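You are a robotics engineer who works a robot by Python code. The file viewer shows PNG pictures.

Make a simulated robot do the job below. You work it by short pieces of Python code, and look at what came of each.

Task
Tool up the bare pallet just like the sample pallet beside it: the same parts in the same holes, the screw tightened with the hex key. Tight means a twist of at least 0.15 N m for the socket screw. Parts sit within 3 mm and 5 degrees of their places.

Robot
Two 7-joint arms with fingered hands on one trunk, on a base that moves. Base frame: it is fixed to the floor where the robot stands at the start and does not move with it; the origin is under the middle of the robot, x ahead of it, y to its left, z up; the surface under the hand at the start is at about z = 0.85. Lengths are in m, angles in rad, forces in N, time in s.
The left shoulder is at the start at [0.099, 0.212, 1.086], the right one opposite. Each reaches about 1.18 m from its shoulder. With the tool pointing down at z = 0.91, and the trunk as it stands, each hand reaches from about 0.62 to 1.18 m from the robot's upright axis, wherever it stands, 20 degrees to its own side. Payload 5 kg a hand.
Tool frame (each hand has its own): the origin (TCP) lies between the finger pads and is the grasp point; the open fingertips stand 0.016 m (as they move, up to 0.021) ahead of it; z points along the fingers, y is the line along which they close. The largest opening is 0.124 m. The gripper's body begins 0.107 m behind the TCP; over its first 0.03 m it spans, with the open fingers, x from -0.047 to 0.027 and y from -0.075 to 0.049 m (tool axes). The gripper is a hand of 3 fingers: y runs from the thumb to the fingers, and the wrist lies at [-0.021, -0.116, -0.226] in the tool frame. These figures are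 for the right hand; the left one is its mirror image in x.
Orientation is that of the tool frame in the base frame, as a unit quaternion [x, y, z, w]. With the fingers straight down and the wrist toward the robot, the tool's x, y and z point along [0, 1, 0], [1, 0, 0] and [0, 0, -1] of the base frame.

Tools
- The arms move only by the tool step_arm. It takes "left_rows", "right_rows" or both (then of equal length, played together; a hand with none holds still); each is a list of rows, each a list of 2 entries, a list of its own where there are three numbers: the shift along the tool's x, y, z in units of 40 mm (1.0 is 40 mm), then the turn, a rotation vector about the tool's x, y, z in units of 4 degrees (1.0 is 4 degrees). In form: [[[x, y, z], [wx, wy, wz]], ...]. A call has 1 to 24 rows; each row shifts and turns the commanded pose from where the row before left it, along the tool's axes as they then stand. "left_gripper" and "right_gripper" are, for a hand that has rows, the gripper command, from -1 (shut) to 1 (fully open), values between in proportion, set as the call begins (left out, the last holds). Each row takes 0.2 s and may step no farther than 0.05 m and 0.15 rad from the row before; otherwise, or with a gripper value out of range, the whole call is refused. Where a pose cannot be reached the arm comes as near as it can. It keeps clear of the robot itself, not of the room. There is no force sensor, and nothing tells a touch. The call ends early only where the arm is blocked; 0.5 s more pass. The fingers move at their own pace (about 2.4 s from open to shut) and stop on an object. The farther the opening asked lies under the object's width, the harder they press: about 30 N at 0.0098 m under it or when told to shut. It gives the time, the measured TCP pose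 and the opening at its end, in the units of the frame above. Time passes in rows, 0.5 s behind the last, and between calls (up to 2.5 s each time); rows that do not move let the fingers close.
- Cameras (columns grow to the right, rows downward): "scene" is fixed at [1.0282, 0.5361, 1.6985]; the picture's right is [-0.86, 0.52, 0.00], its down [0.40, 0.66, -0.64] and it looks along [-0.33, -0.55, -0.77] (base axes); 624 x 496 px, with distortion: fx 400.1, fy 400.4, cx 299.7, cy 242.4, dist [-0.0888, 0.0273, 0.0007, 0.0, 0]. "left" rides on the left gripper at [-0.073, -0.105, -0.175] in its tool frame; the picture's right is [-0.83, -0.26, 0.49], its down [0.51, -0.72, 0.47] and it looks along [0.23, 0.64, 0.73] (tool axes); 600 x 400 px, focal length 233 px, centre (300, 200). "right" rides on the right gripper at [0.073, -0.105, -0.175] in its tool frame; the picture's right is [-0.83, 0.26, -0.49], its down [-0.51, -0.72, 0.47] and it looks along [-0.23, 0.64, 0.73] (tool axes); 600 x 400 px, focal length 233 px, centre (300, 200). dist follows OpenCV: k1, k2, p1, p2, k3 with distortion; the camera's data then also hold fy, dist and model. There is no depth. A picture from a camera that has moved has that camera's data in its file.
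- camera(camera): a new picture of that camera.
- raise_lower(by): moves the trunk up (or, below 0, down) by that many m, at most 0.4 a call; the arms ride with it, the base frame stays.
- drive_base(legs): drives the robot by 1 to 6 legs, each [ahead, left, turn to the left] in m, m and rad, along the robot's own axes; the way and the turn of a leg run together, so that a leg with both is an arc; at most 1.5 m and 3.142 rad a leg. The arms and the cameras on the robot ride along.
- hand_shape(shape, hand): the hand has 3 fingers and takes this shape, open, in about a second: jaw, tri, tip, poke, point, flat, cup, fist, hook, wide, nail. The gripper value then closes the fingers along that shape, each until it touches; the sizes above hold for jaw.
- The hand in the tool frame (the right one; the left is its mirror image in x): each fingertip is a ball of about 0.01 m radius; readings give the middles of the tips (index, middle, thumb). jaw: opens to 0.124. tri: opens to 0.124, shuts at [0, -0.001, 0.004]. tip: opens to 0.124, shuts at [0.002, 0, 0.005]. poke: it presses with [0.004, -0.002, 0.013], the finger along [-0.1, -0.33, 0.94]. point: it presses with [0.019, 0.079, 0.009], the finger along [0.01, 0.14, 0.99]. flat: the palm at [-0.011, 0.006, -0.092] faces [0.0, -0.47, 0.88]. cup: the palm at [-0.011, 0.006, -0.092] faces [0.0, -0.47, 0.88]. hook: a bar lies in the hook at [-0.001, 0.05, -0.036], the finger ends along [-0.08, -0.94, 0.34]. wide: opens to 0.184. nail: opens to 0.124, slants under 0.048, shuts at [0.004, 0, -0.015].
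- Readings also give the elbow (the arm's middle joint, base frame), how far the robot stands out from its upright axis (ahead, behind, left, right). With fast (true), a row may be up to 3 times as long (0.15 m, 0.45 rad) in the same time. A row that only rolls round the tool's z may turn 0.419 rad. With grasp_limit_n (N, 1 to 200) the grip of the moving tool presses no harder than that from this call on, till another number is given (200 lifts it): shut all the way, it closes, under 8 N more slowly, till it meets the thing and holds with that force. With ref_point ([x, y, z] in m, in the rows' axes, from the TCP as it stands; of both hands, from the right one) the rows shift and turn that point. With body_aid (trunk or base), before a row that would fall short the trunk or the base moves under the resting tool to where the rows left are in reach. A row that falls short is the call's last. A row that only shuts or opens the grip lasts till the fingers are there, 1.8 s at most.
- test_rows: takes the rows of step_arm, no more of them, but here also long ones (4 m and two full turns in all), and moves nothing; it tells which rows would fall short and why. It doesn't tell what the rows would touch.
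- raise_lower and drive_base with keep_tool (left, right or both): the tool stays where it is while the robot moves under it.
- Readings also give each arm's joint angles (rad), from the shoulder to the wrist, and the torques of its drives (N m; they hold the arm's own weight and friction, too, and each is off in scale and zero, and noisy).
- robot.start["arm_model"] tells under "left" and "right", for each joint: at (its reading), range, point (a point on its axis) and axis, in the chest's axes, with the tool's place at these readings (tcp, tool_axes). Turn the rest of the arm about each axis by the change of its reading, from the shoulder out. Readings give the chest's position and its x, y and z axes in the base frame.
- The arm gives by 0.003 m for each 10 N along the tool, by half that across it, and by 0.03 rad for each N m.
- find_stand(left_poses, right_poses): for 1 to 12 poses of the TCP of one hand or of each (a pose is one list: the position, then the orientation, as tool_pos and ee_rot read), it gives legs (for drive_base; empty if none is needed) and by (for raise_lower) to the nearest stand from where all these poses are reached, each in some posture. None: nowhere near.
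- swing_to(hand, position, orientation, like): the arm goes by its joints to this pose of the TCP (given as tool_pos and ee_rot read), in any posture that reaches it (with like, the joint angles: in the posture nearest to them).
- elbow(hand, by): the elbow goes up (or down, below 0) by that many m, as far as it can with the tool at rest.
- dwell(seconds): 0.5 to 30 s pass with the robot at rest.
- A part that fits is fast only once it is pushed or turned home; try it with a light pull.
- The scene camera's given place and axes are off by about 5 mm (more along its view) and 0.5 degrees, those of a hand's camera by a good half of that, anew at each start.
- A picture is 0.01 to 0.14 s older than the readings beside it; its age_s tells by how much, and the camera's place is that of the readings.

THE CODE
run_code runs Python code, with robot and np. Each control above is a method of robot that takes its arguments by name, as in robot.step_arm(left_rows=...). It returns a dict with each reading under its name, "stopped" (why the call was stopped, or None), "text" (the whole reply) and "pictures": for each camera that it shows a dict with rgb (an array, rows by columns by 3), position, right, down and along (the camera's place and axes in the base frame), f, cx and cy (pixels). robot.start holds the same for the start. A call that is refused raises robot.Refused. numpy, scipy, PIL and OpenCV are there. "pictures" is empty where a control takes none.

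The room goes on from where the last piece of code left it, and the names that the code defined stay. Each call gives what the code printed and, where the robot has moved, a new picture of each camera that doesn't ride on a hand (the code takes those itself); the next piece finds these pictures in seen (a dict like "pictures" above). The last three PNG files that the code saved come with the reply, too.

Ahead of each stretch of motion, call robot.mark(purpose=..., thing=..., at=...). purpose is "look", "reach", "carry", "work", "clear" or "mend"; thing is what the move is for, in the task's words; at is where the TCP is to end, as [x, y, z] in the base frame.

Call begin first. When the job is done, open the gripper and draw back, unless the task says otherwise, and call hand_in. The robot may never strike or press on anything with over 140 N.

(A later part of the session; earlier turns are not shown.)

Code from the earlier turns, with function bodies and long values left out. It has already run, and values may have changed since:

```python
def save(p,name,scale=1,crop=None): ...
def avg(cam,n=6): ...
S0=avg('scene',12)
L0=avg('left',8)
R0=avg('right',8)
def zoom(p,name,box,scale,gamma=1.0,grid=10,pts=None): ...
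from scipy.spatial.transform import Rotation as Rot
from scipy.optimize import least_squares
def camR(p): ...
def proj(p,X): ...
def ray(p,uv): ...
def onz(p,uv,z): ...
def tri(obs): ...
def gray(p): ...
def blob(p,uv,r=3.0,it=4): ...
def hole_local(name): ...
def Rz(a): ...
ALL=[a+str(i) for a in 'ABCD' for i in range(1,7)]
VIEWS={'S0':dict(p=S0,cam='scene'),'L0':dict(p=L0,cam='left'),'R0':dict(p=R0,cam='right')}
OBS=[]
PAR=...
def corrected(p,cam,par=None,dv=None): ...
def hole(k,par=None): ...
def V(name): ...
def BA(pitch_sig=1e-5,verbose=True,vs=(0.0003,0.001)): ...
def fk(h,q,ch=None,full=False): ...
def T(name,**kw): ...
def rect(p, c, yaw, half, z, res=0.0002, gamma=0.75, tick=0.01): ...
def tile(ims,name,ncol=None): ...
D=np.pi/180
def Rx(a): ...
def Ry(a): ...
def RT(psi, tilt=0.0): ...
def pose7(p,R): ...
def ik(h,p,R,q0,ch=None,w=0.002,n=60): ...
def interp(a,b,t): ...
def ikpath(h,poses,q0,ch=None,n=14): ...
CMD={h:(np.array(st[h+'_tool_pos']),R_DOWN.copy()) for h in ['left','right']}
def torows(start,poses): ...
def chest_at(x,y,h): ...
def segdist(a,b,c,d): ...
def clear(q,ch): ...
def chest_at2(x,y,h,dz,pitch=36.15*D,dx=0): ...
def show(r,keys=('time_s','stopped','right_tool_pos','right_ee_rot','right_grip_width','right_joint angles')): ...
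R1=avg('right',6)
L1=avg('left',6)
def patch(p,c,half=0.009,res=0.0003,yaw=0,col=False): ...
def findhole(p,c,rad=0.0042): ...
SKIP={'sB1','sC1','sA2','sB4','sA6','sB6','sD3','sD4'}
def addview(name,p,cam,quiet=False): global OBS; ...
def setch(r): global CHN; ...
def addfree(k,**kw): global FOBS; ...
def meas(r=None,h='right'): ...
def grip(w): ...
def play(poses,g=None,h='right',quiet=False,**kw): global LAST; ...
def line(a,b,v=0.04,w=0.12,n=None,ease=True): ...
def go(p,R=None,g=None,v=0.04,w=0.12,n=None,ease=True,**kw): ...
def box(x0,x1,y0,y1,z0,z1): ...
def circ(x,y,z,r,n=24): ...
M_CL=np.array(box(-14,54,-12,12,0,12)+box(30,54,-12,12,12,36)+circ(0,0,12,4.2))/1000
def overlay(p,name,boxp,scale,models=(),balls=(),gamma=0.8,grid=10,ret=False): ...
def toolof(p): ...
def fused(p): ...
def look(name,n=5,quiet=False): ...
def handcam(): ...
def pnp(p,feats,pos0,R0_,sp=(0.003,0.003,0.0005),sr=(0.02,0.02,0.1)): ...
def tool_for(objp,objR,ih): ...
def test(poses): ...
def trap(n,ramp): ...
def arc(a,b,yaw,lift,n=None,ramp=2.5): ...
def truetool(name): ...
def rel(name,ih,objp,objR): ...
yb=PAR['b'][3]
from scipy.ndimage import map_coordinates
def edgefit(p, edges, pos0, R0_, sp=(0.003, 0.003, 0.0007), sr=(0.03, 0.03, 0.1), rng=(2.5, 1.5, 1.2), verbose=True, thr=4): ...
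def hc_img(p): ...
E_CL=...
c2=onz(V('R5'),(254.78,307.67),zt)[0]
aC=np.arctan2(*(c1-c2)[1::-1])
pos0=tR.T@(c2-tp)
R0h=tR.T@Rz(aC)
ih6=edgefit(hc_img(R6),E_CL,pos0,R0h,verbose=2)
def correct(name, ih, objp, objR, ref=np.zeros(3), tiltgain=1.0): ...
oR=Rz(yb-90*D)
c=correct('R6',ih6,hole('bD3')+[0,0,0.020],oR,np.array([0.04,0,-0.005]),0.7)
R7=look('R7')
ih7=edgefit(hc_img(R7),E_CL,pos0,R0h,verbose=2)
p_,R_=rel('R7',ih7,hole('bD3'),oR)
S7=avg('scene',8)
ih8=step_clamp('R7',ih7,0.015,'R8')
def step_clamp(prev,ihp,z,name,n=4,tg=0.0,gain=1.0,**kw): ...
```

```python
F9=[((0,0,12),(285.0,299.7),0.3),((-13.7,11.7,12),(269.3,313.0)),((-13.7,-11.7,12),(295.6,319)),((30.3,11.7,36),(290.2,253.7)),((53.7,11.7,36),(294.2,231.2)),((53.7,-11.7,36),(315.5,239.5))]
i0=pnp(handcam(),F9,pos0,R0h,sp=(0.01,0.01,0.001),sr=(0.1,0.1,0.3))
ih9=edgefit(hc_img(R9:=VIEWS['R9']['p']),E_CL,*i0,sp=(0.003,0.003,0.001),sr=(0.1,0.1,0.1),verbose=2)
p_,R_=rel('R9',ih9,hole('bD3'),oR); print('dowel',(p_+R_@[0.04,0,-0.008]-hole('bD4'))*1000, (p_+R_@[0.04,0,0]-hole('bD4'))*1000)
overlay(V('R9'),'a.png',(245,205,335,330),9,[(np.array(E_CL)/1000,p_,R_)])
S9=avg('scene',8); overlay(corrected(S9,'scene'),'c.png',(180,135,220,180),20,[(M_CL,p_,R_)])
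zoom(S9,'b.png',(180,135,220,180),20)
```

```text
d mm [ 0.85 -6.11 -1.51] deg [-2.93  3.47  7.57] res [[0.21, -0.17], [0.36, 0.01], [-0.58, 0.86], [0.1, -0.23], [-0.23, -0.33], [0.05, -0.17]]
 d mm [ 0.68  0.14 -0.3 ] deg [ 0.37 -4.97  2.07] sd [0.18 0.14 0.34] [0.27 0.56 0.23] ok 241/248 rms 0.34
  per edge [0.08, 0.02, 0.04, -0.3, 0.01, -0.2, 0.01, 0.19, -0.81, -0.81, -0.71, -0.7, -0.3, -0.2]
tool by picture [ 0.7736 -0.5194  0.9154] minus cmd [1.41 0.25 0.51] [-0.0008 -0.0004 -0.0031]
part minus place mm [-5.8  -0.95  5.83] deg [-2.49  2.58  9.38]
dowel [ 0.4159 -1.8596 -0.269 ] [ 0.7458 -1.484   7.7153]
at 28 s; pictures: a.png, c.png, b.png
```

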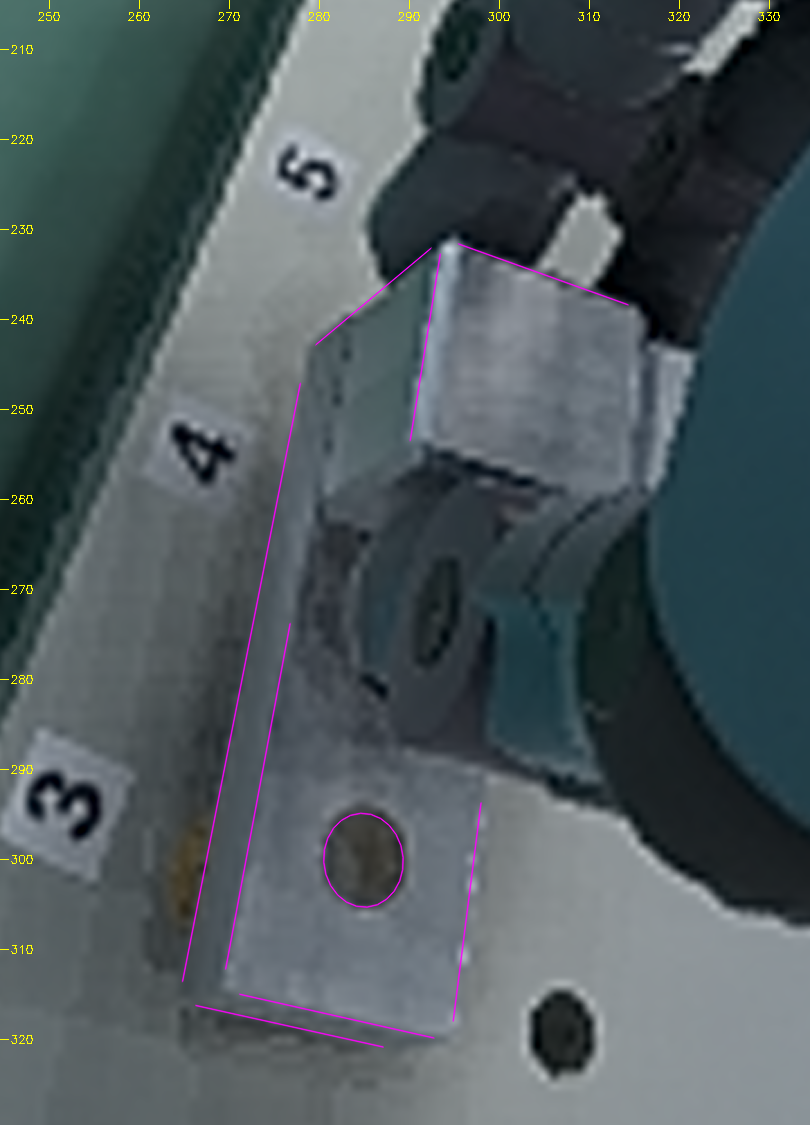

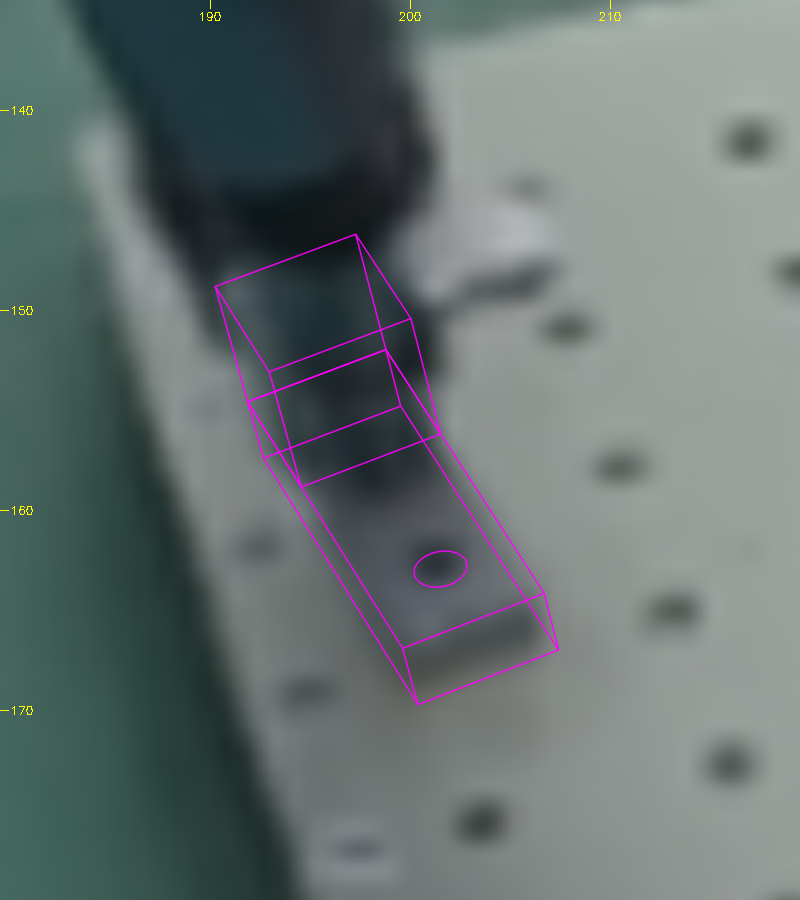

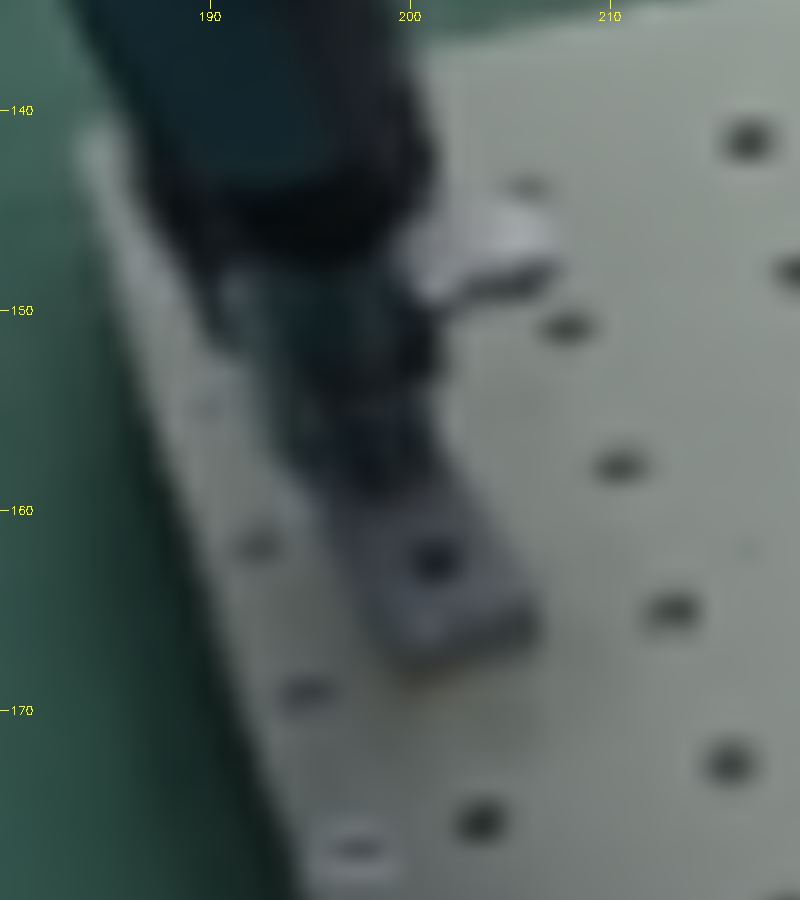

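```python
def edgefit2(views,pos0,R0_,sp=(0.003,0.003,0.003),sr=(0.1,0.1,0.1),rng=(2.0,1.2,1.0),points=(),verbose=True,thr=3):
    # views: list of (camera, edges in mm, sigma px, step mm); points: (camera, xyz mm, uv, sigma)
    pose=lambda x:(pos0+R0_@x[:3],R0_@Rot.from_rotvec(x[3:]).as_matrix()); x=np.zeros(6); data=[]
    for p,edges,sg,stp in views:
        pts=[];tan=[];idx=[]
        for i,(a_,b_) in enumerate(edges):
            a_,b_=np.array(a_,float),np.array(b_,float); L=np.linalg.norm(b_-a_); n=max(1,int(L/stp))
            for t in (np.arange(n)+0.5)/n: pts.append(a_+(b_-a_)*t); tan.append((b_-a_)/L); idx.append(i)
        data.append((p,255*(np.clip(np.asarray(p['rgb'],float),0,255)/255)**0.8,np.array(pts)/1000,np.array(tan)/1000,np.array(idx),sg))
    for rg in rng:
        P_,R=pose(x); ms=[]
        for p,A,pts,tan,idx,sg in data:
            u=proj(p,pts@R.T+P_); t=proj(p,(pts+tan*0.3)@R.T+P_)-u; t/=np.linalg.norm(t,axis=1)[:,None]; nn=np.c_[-t[:,1],t[:,0]]
            o=np.arange(-rg-0.5,rg+0.51,0.1); prof=0
            for sft in (-0.7,0,0.7):
                Q=u[:,None]+o[None,:,None]*nn[:,None]+sft*t[:,None]
                prof=prof+np.stack([map_coordinates(A[...,c],[Q[...,1],Q[...,0]],order=3,mode='nearest') for c in range(3)],-1)/3
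            g=np.linalg.norm(prof[:,10:]-prof[:,:-10],axis=2); oo=o[5:-5]; j=g.argmax(1); gm=g.max(1); ok=(j>0)&(j<len(oo)-1)&(gm>thr)
            ms.append((p,pts,u+oo[j][:,None]*nn,nn,np.clip(gm/20,0,1)*ok/sg,ok,idx))
        def res(x):
            P_,R=pose(x)
            return np.concatenate([((proj(p,pts@R.T+P_)-tg)*nn).sum(1)*w for p,pts,tg,nn,w,ok,idx in ms]+[(proj(p,P_+R@np.array(X)/1000)[0]-uv)/sg for p,X,uv,sg in points]+[x[:3]/np.array(sp),x[3:]/np.array(sr)])
        s_=least_squares(res,x,x_scale=0.001,loss='soft_l1',f_scale=1.0); x=s_.x
    P_,R=pose(x)
    if verbose:
        sd=np.sqrt(np.diag(np.linalg.pinv(s_.jac.T@s_.jac)))
        print(' d mm',(x[:3]*1000).round(2),'deg',(x[3:]/D).round(2),'sd',(sd[:3]*1000).round(2),(sd[3:]/D).round(2))
        for p,pts,tg,nn,w,ok,idx in ms:
            e=((proj(p,pts@R.T+P_)-tg)*nn).sum(1)
            print('  ok %d/%d'%(ok.sum(),len(ok)),[round(float(np.median(e[(idx==i)&ok])),2) if ((idx==i)&ok).any() else None for i in range(idx.max()+1)][:12])
        for p,X,uv,sg in points: print('  pt',(proj(p,P_+R@np.array(X)/1000)[0]-uv).round(2))
    return P_,R
E_CLS=[((-12,12,0),(20,12,0)),((-14,10,0),(-14,-10,0)),((-12,-12,12),(20,-12,12)),((-14,10,12),(-14,-10,12)),((33,-16,35),(33,-38,35))]
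Sq=corrected(S9,'scene'); hb=blob(S9,(201.3,162.5),1.6); print(hb)
pj,Rj=edgefit2([(V('R9'),E_CL,0.6,1.0),(Sq,E_CLS,0.3,3.0)],p_,R_,points=[(Sq,(0,0,12),hb,0.1)])
def rep(pj,Rj,L=0.010): print('origin',((pj-hole('bD3'))*1000).round(2),'deg',(Rot.from_matrix(Rj@oR.T).as_rotvec()/D).round(2),'dowel root',((pj+Rj@[0.04,0,0]-hole('bD4'))*1000).round(2),'tip',((pj+Rj@[0.04,0,-L]-hole('bD4'))*1000).round(2))
rep(pj,Rj)
# the same for the earlier view as a check of the method
tp,tR=truetool('R7'); Sq7=corrected(S7,'scene')
p7,R7_=edgefit2([(V('R7'),E_CL,0.6,1.0),(Sq7,E_CLS,0.3,3.0)],tp+tR@ih7[0],tR@ih7[1]); rep(p7,R7_)
M2=np.r_[M_CL,np.array(box(33,51,-40,-12,27,35))/1000]
tile([overlay(Sq,'',(180,135,220,180),18,[(M2,pj,Rj)],ret=True),overlay(Sq7,'',(180,135,220,180),18,[(M2,p7,R7_)],ret=True)],'c.png')
```

```text
[201.1847 162.5   ]
 d mm [-0.34  0.45  1.06] deg [-0.01  0.53 -0.35] sd [0.16 0.15 0.35] [0.28 0.59 0.24]
  ok 241/248 [0.01, 0.11, 0.06, -0.41, -0.19, -0.22, 0.08, 0.21, -0.79, -0.79, -0.69, -0.59]
  ok 39/39 [0.31, 0.35, 0.21, -0.34, 0.11]
  pt [0.17 0.3 ]
origin [-5.31 -0.57  6.85] deg [-1.97  2.54  9.02] dowel root [ 0.98 -1.12  8.38] tip [ 0.57 -1.49 -1.6 ]
 d mm [-0.67  0.39  1.2 ] deg [-0.27  0.87 -0.36] sd [0.19 0.14 0.35] [0.27 0.5  0.2 ]
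  ok 243/248 [0.09, 0.09, 0.29, -0.19, -0.21, -0.2, 0.0, 0.06, -0.5, -0.59, -0.19, -0.19]
  ok 39/39 [-0.3, 0.01, 0.15, 0.26, 0.4]
origin [ 3.04  0.48 23.59] deg [ 0.97  0.3  -0.71] dowel root [ 2.54  0.57 22.96] tip [ 2.49  0.74 12.96]
at 28 s; pictures: c.png
```

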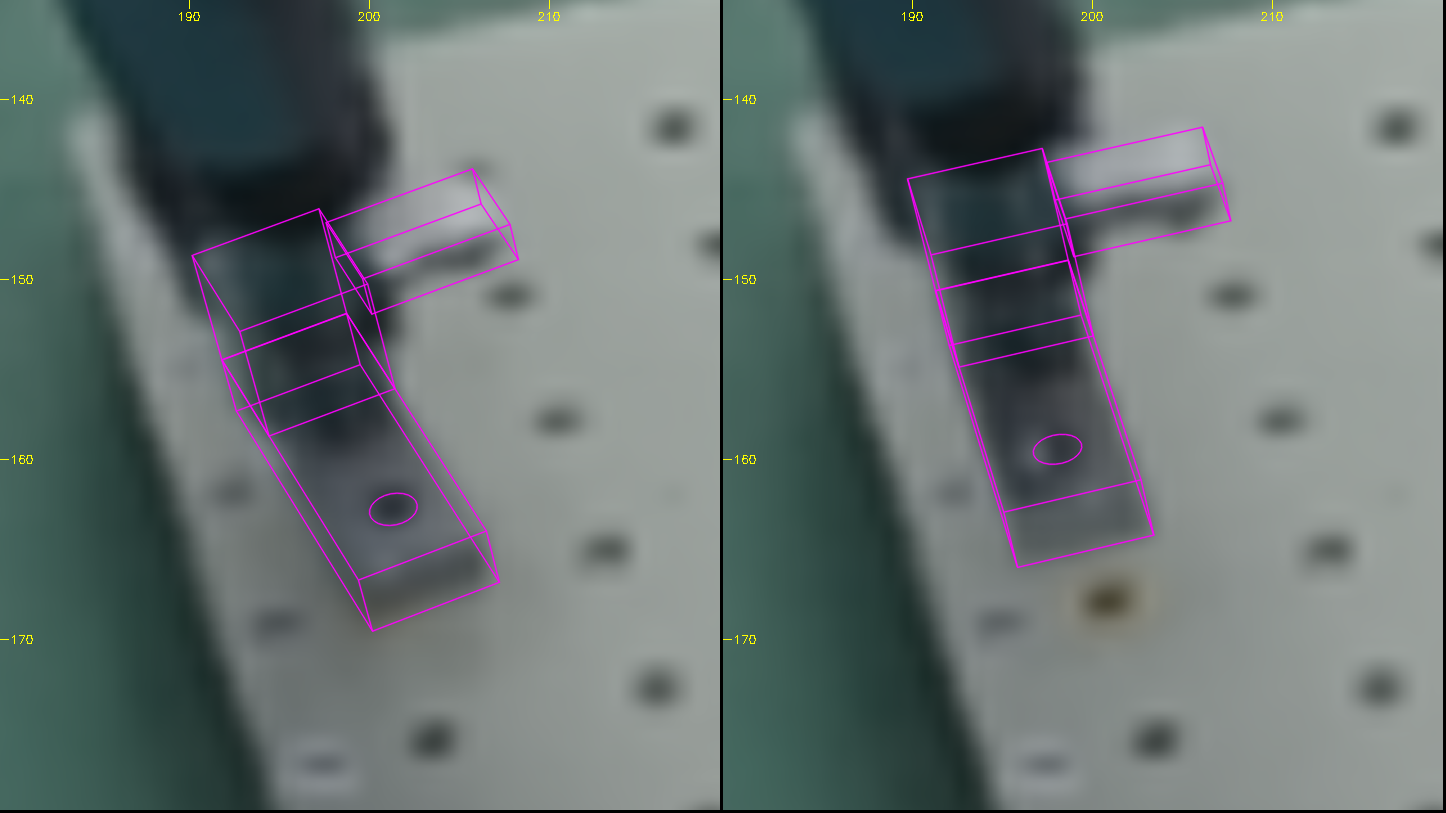

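```python
def measure_clamp(name,ihp):
    p=look(name); BA(vs=(0.0008,0.002),verbose=False)
    i_=edgefit(hc_img(p),E_CL,*ihp,sp=(0.003,0.003,0.001),sr=(0.05,0.05,0.1),rng=(3.5,2.5,1.5,1.2),verbose=1)
    tp,tR=truetool(name); print('tool-cmd',((tp-CMD['right'][0])*1000).round(2))
    Sx=avg('scene',6); Sq=corrected(Sx,'scene')
    pj,Rj=edgefit2([(V(name),E_CL,0.6,1.0),(Sq,E_CLS,0.3,3.0)],tp+tR@i_[0],tR@i_[1],verbose=False); rep(pj,Rj)
    tile([overlay(V(name),'',(245,205,335,330),7,[(np.array(E_CL)/1000,pj,Rj)],ret=True),overlay(Sq,'',(180,135,220,180),18,[(M2,pj,Rj)],ret=True)],'a.png')
    return tR.T@(pj-tp),tR.T@Rj
tp,tR=truetool('R9'); ih9j=(tR.T@(pj-tp),tR.T@Rj)
c=correct('R9',ih9j,hole('bD3')+[0,0,0.0035],oR,np.array([0.04,0,-0.005]),0.6)
print(c[0]-CMD['right'][0])
mid=(c[0]+[0,0,0.004],c[1])
r=play(line(CMD['right'],mid,n=3,ease=False)+line(mid,c,n=3,ease=False))
ih10=measure_clamp('R10',ih9j)
```

```text
[-0.0017  0.001  -0.005 ]
t 29.8 pos [ 0.7711 -0.5189  0.9092] err mm [ 0.6 -0.3 -0.8] rot err [-0.0003  0.002   0.0045] w 0.0186
  q [1.346, 1.063, -0.977, 1.438, 0.723, -1.901, 2.094] tau [34.57, 19.6, 19.08, 4.74, -1.35, -0.58, -0.02] tips [[0.0131, 0.0177, 0.004], [-0.013, 0.017, 0.004], [0.0009, -0.0187, 0.0029]]
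R10 7 bA2 bA3 bB2 bB3 bC2 bC3 bD2 r 0.004
 d mm [ 0.29 -0.75 -0.54] deg [-0.63 -0.53  0.78] sd [0.14 0.15 0.37] [0.27 0.53 0.22] ok 241/248 rms 0.34
tool-cmd [0.86 0.31 0.  ]
origin [-1.47  0.11  1.92] deg [-1.31  1.85  1.23] dowel root [-0.6  -0.02  3.02] tip [-0.92 -0.25 -6.97]
at 30 s; pictures: scene, a.png
```

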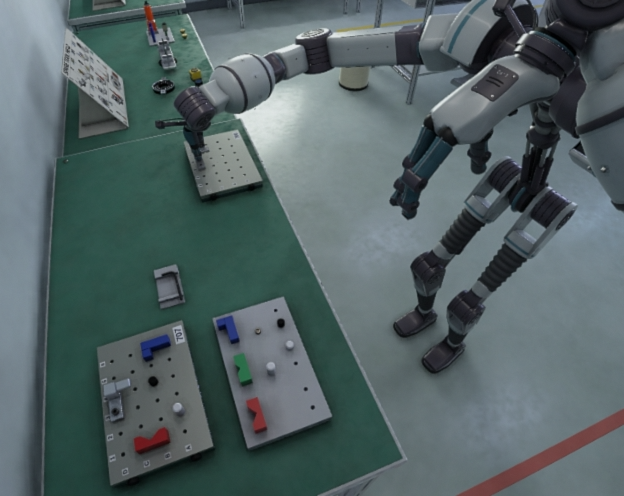

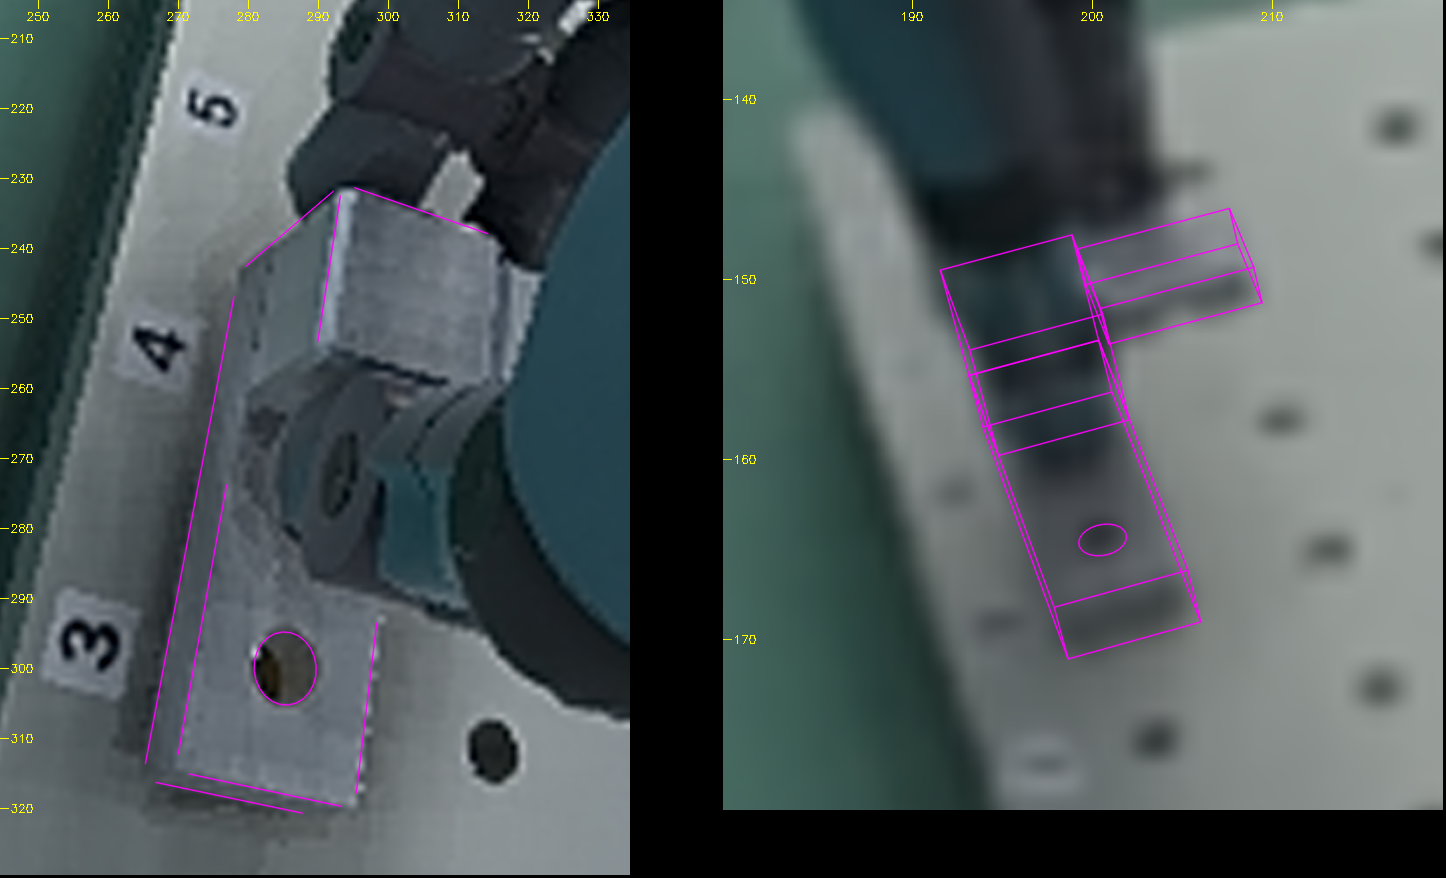

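```python
c=correct('R10',ih10,hole('bD3')+[0,0,-0.001],oR,np.array([0.04,0,-0.005]),0.5)
print(c[0]-CMD['right'][0])
r=go(*c,n=4)
ih11=measure_clamp('R11',ih10)
zoom(VIEWS['R11']['p'],'b.png',(272,288,298,312),30,0.6,5)
```

```text
[ 0.0002 -0.0002 -0.0041]
t 30.7 pos [ 0.771  -0.519   0.9062] err mm [ 0.3 -0.2  0.3] rot err [-0.0004 -0.      0.0039] w 0.0186
  q [1.335, 1.065, -0.967, 1.436, 0.733, -1.89, 2.121] tau [33.3, 19.79, 19.35, 4.19, -1.39, -0.64, 0.01] tips [[0.0131, 0.0177, 0.004], [-0.013, 0.017, 0.004], [0.0009, -0.0187, 0.0029]]
R11 8 bA2 bA3 bB2 bB3 bC2 bC3 bD2 bD3 r 0.004
 d mm [ 1.45 -0.39 -0.59] deg [ 0.96 -5.73  1.35] sd [0.15 0.15 0.38] [0.3  0.67 0.27] ok 247/248 rms 0.46
tool-cmd [ 0.33 -0.1  -0.02]
origin [-0.67 -1.37 -1.39] deg [-5.12  0.67  0.8 ] dowel root [-0.08 -1.31  2.21] tip [-0.19 -2.2  -7.75]
at 31 s; pictures: scene, a.png, b.png
```

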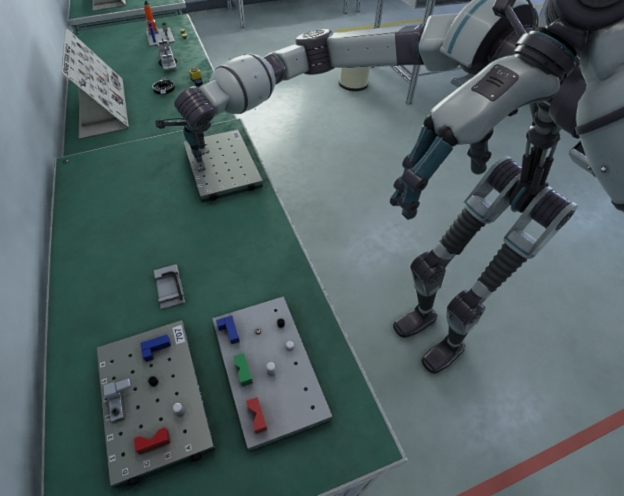

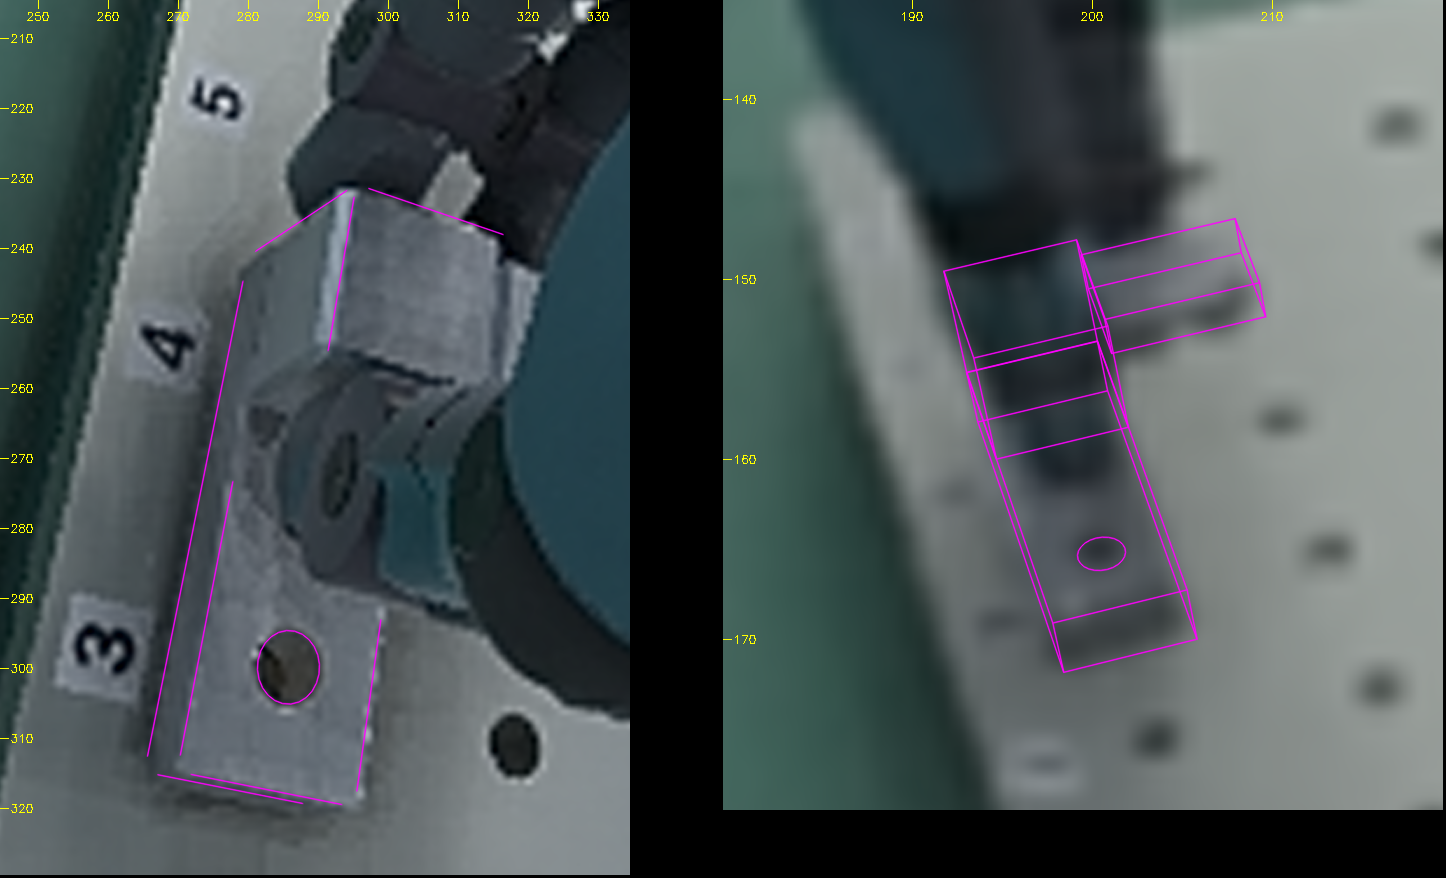

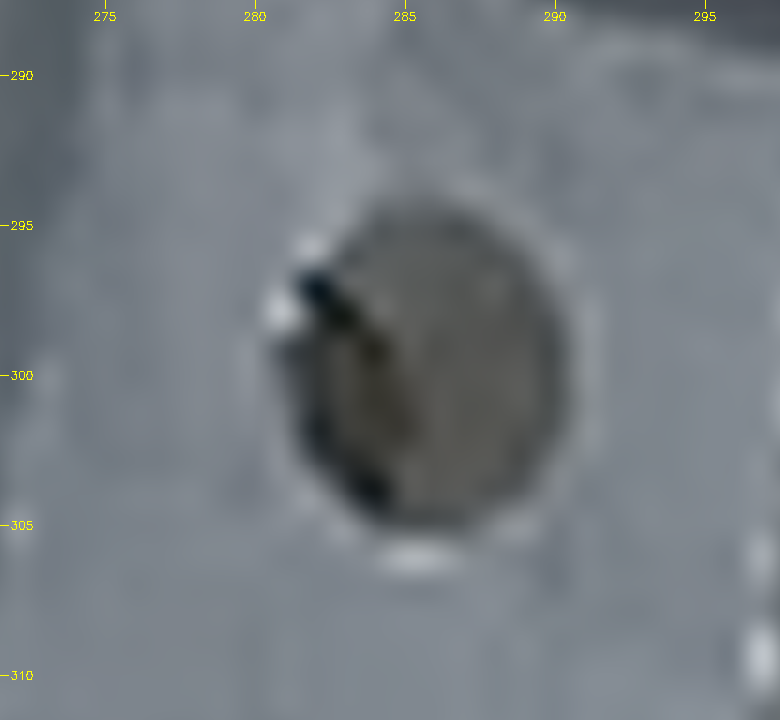

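```python
SKIP|={'bD3','bD4'}; OBS=[o for o in OBS if not(o[0]=='R11' and o[1]=='bD3')]
BA(vs=(0.0008,0.002),verbose=False); oR=Rz(PAR['b'][3]-90*D)
pj,Rj=edgefit2([(V('R11'),E_CL,0.6,1.0)],hole('bD3'),oR,sp=(0.003,0.003,1e-5),sr=(1e-4,1e-4,0.1),rng=(1.5,1.0,1.0)); rep(pj,Rj)
overlay(V('R11'),'a.png',(245,205,335,330),8,[(np.array(E_CL)/1000,pj,Rj)])
pj4,Rj4=edgefit2([(V('R3'),E_CL,0.6,1.0)],c2,Rz(aC),sp=(0.003,0.003,1e-5),sr=(1e-4,1e-4,0.1),rng=(1.5,1.0,1.0))
```

```text
d mm [ 0.1  -0.11 -0.  ] deg [-0.   -0.   -0.47] sd [0.07 0.07 0.01] [0.01 0.01 0.16]
  ok 225/248 [-0.07, 0.09, -0.26, -0.07, -0.3, 0.29, -0.01, -0.86, -0.49, -0.69, -0.49, -0.29]
origin [-0.12 -0.08 -0.  ] deg [-0.    0.   -0.47] dowel root [-0.45 -0.03 -0.  ] tip [ -0.45  -0.03 -10.  ]
 d mm [-0.39 -0.04 -0.  ] deg [-0.    0.   -0.56] sd [0.07 0.08 0.01] [0.01 0.01 0.16]
  ok 232/248 [-0.2, 0.1, -0.21, 0.1, -0.25, 0.5, -0.05, -0.9, -0.8, -0.8, -0.5, -0.5]
at 31 s; pictures: a.png
```

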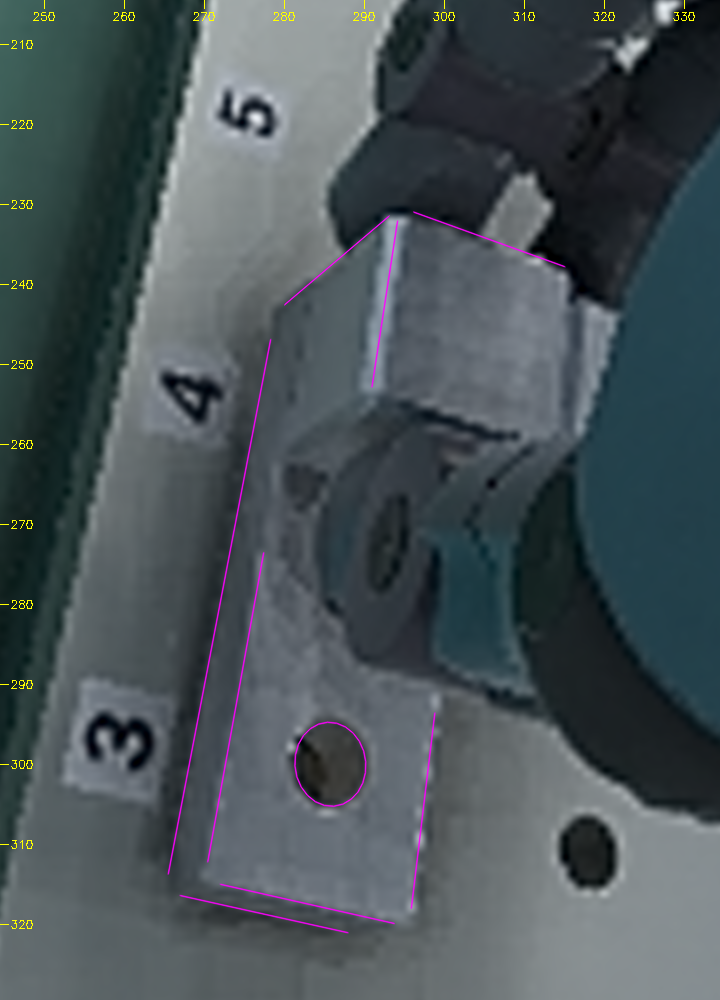

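```python
robot.mark(purpose='clear',thing='clamp',at=[float(x) for x in CMD['right'][0]+[0,0,0.05]])
c0=CMD['right']
r=play([c0]*3+line(c0,(c0[0]+[0,0,0.05],c0[1]),n=5),g=grip(0.040))
R12=look('R12'); BA(vs=(0.0008,0.002),verbose=False); oR=Rz(PAR['b'][3]-90*D)
pj,Rj=edgefit2([(V('R12'),E_CL,0.6,1.0)],hole('bD3'),oR,sp=(0.003,0.003,1e-5),sr=(1e-4,1e-4,0.1),rng=(1.5,1.0,1.0)); rep(pj,Rj)
overlay(V('R12'),'a.png',(230,225,320,335),8,[(np.array(E_CL)/1000,pj,Rj)])
S12=avg('scene',8); L12=avg('left',8)
tile([overlay(corrected(S12,'scene'),'',(248,321,268,341),25,ret=True),overlay(V('R0'),'',(70,28,90,48),25,ret=True),overlay(V('R1'),'',(117,153,137,173),25,ret=True),overlay(V('S0'),'',(105,401,125,421),25,ret=True),overlay(V('L0'),'',(320,160,340,180),25,ret=True),overlay(L12,'',(394,192,414,212),25,ret=True)],'b.png',3)
```

```text
t 33.7 pos [ 0.7708 -0.5201  0.9556] err mm [ 0.1 -1.3 -0.3] rot err [-0.0023  0.0003  0.0038] w 0.0413
  q [1.398, 1.084, -0.962, 1.464, 0.749, -1.957, 2.091] tau [34.38, 17.31, 19.25, 4.48, -1.11, -0.44, -0.09] tips [[0.0119, 0.0292, 0.0059], [-0.0133, 0.0302, 0.0048], [-0.0002, -0.031, 0.0027]]
R12 9 bA2 bA3 bB2 bC2 bC3 bC5 bD2 bD5 bD6 r 0.004
 d mm [-0.03 -0.17 -0.  ] deg [-0.    0.    0.76] sd [0.09 0.07 0.01] [0.01 0.01 0.18]
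  ok 227/248 [-0.1, 0.01, -0.19, -0.32, 0.21, 0.11, 0.21, 0.46, -0.41, -0.61, -0.61, -0.41]
origin [-0.16  0.06 -0.  ] deg [0.   0.   0.76] dowel root [ 0.36 -0.03 -0.  ] tip [  0.36  -0.03 -10.  ]
at 34 s; pictures: scene, a.png, b.png
```

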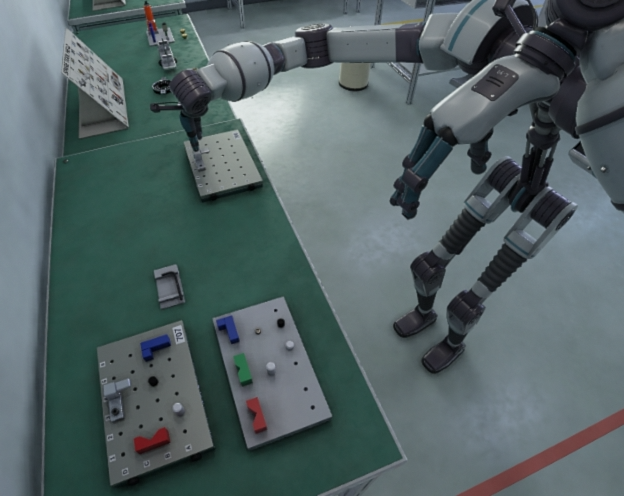

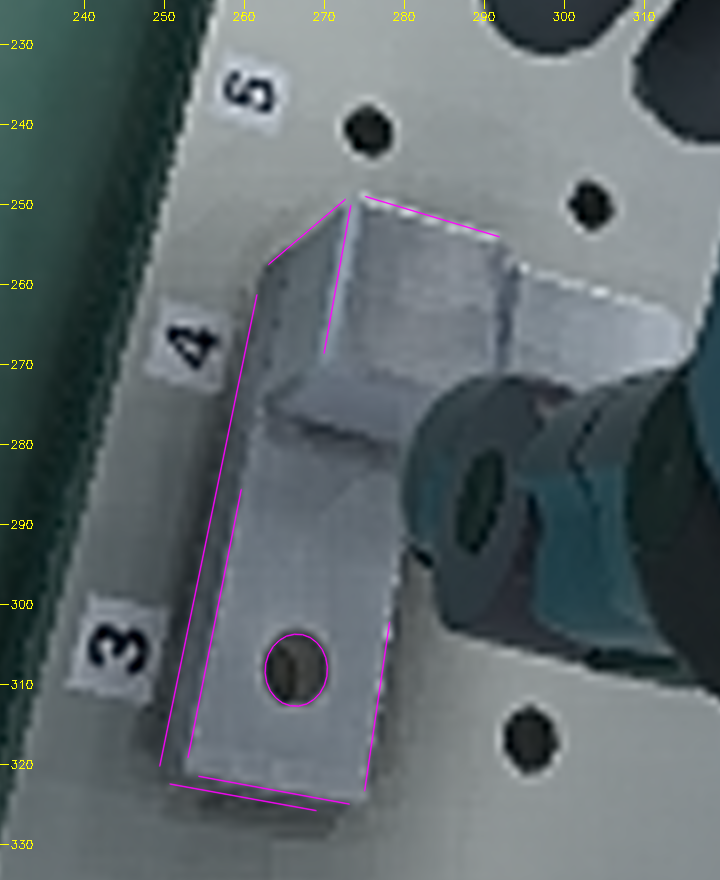

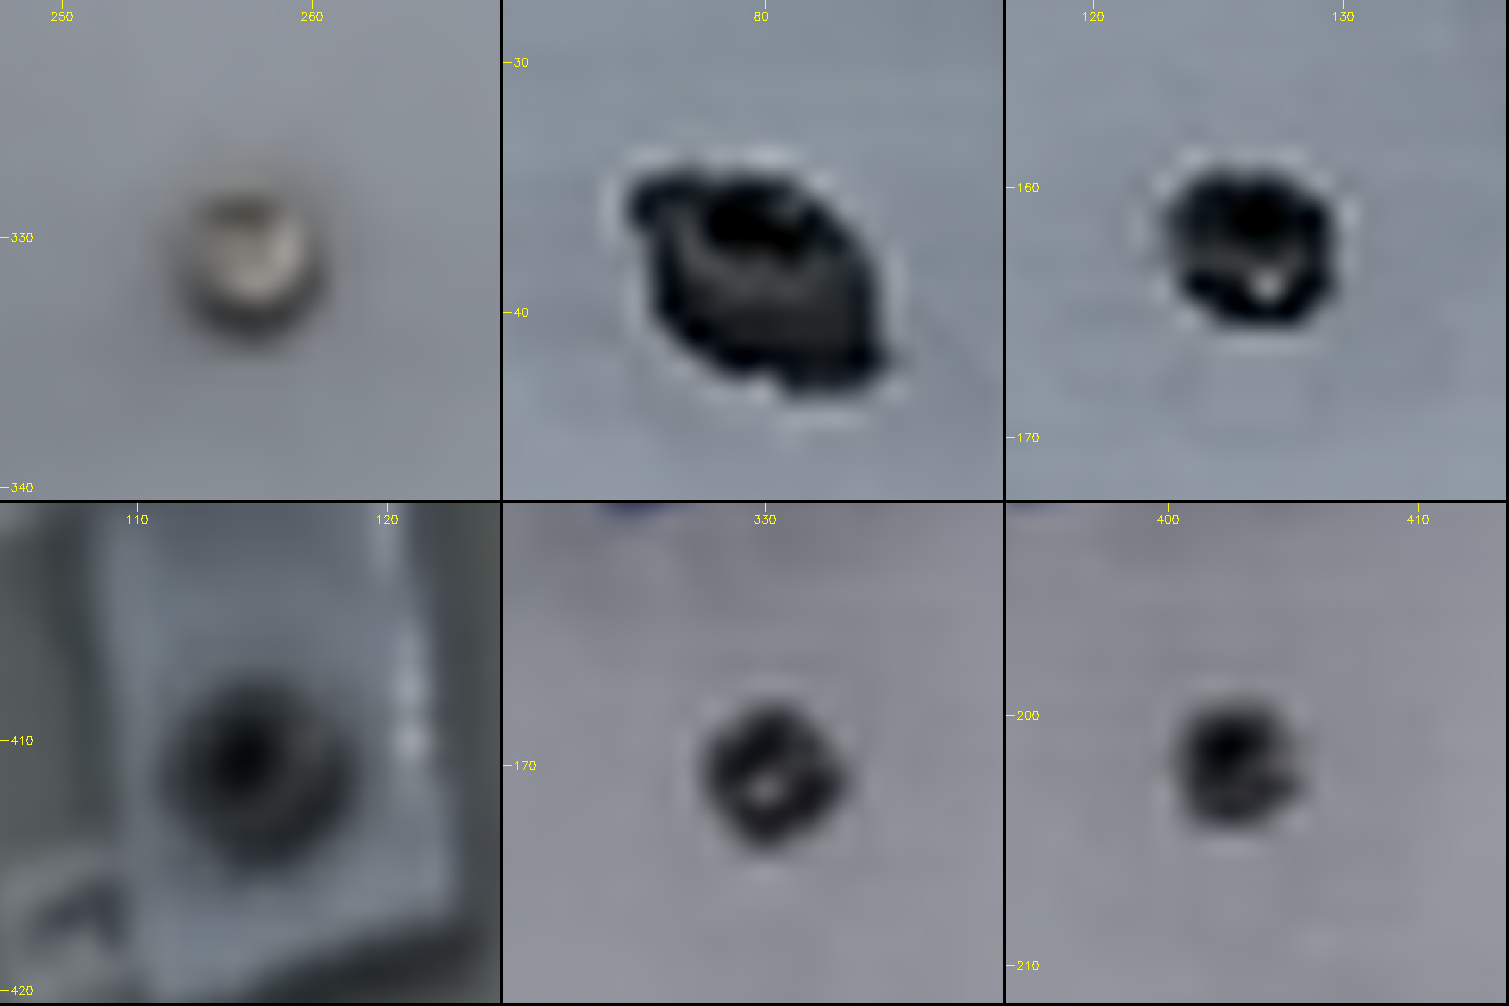

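```python
zt=PAR['f_tH2'][2]
X,e=tri([(V('S0'),blob(S0,(257.5,331.2),3.6)),(V('R0'),blob(R0,(79.8,38.8),6)),(V('R1'),blob(R1,(126.4,162.3),4)),(V('L0'),blob(L0,(330.2,170.3),3.3)),(V('L1'),blob(L1,(402.7,202),3))]); print(X,e,zt)
scr=np.array([X[0],X[1],zt])
robot.mark(purpose='reach',thing='socket screw',at=[float(scr[0]),float(scr[1]),float(zt+0.015)])
Rs=RT(10*D,4*D); pre=(scr+[0,0,0.06]-Rs[:,1]*0.003,Rs)
cur=np.arctan2(CMD['right'][1][1,1],CMD['right'][1][0,1])
path=arc(CMD['right'],pre,10*D-cur,0.03); print(len(path)); 
r=play(path,g=grip(0.026))
R13=look('R13'); save(R13,'r.png',2)
```

```text
[0.887  0.1231 0.875 ] [array([-0.04, -0.47]), array([0.32, 0.49]), array([ 0.09, -0.03]), array([-0.19,  0.18]), array([-0.34,  0.03])] 0.8726371306467374
17
t 37.7 pos [0.8838 0.1219 0.932 ] err mm [-0.2 -0.7 -0.4] rot err [-0.0009  0.0044  0.0011] w 0.0245
  q [1.553, 0.522, -1.292, 1.686, 0.637, -1.246, 0.99] tau [43.57, 2.09, 21.33, 6.45, -0.98, 0.97, 0.02] tips [[0.0113, 0.0219, 0.0044], [-0.0118, 0.0214, 0.0051], [0.0001, -0.0237, 0.0038]]
R13 8 sA1 sA3 sB3 sC2 sC3 sD2 tH1 tH2 r 0.0038
at 38 s; pictures: scene, r.png
```

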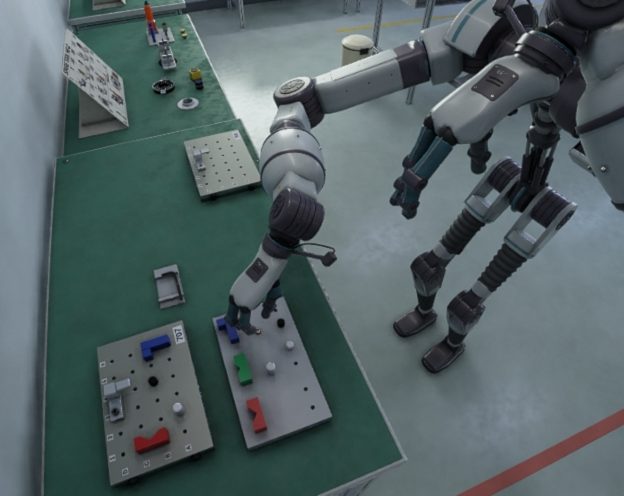

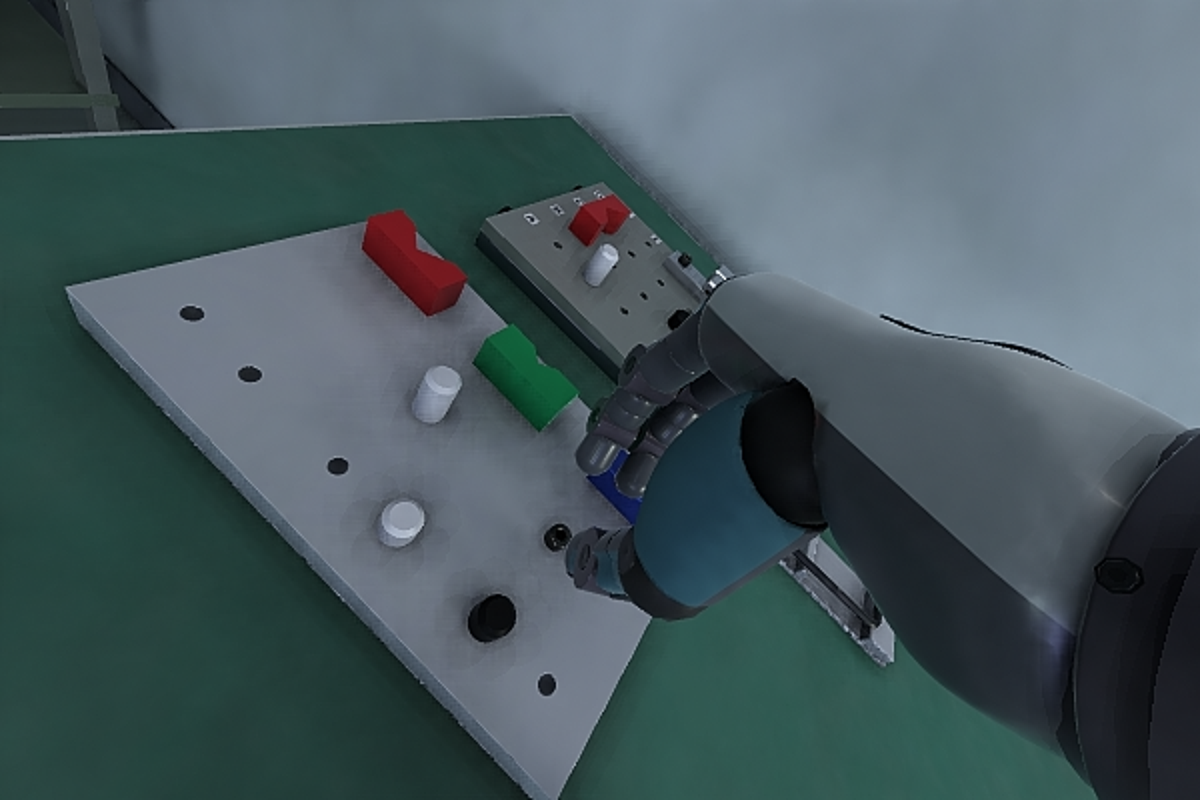

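```python
TH=['tH1','tH2','tC1','tC2']
def addview(name,p,cam,quiet=False):
    global OBS
    VIEWS[name]=dict(p=p,cam=cam); OBS=[o for o in OBS if o[0]!=name]
    q=V(name); got=[]; rs=[]
    for k in ['b'+n for n in ALL]+['s'+n for n in ALL]+TH:
        if k in SKIP: continue
        X=PAR['f_'+k] if 'f_'+k in PAR else hole(k)
        f=findhole(q,X)
        if f is not None: OBS.append((name,k,f[0],0.2)); got.append(k); rs.append(f[1])
    if not quiet: print(name,len(got),' '.join(got),'r',np.round(np.median(rs),4) if rs else None)
PAR['f_tC1'][:]=[0.8682,0.3293,zt]
addview('R13',R13,'right')
for k in ['tC1','tC2']:
    f=findhole(corrected(S12,'scene'),PAR['f_'+k]); print(f)
    if f: OBS.append(('S0',k,f[0],0.2))
d=BA(vs=(0.0008,0.002),verbose=False); print(PAR['right'],PAR['v_R13'],[PAR['f_'+k] for k in TH],np.abs(d['R13']).max())
zt=np.mean([PAR['f_'+k][2] for k in TH])
tile([overlay(V('R13'),'',(266,256,292,282),22,gamma=0.55,grid=5,ret=True),overlay(V('R13'),'',(378,260,452,338),10,gamma=0.7,ret=True)],'a.png')
tile([overlay(V('R13'),'',(228,290,264,326),15,gamma=0.5,grid=5,ret=True),overlay(V('R13'),'',(200,178,236,214),15,gamma=0.9,grid=5,ret=True),overlay(V('R13'),'',(284,115,320,151),15,gamma=0.9,grid=5,ret=True),overlay(V('R13'),'',(322,115,362,170),12,gamma=0.6,grid=5,ret=True)],'b.png',2)
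```

```text
R13 10 sA1 sA3 sB3 sC2 sC3 sD2 tH1 tH2 tC1 tC2 r 0.0038
(array([312.2614, 406.9453]), np.float32(0.0039777816))
(array([305.2874, 388.6188]), np.float32(0.0039049268))
[-0.0028 -0.0028 -0.0005 -0.0014  0.0047  0.003 ] [-0.0003 -0.0001  0.0001 -0.0004  0.0002  0.0009] [array([0.8243, 0.0928, 0.8727]), array([0.8502, 0.2304, 0.8724]), array([0.8685, 0.3288, 0.8725]), array([0.8611, 0.2894, 0.8726])] 0.11792013174760996
at 38 s; pictures: a.png, b.png
```

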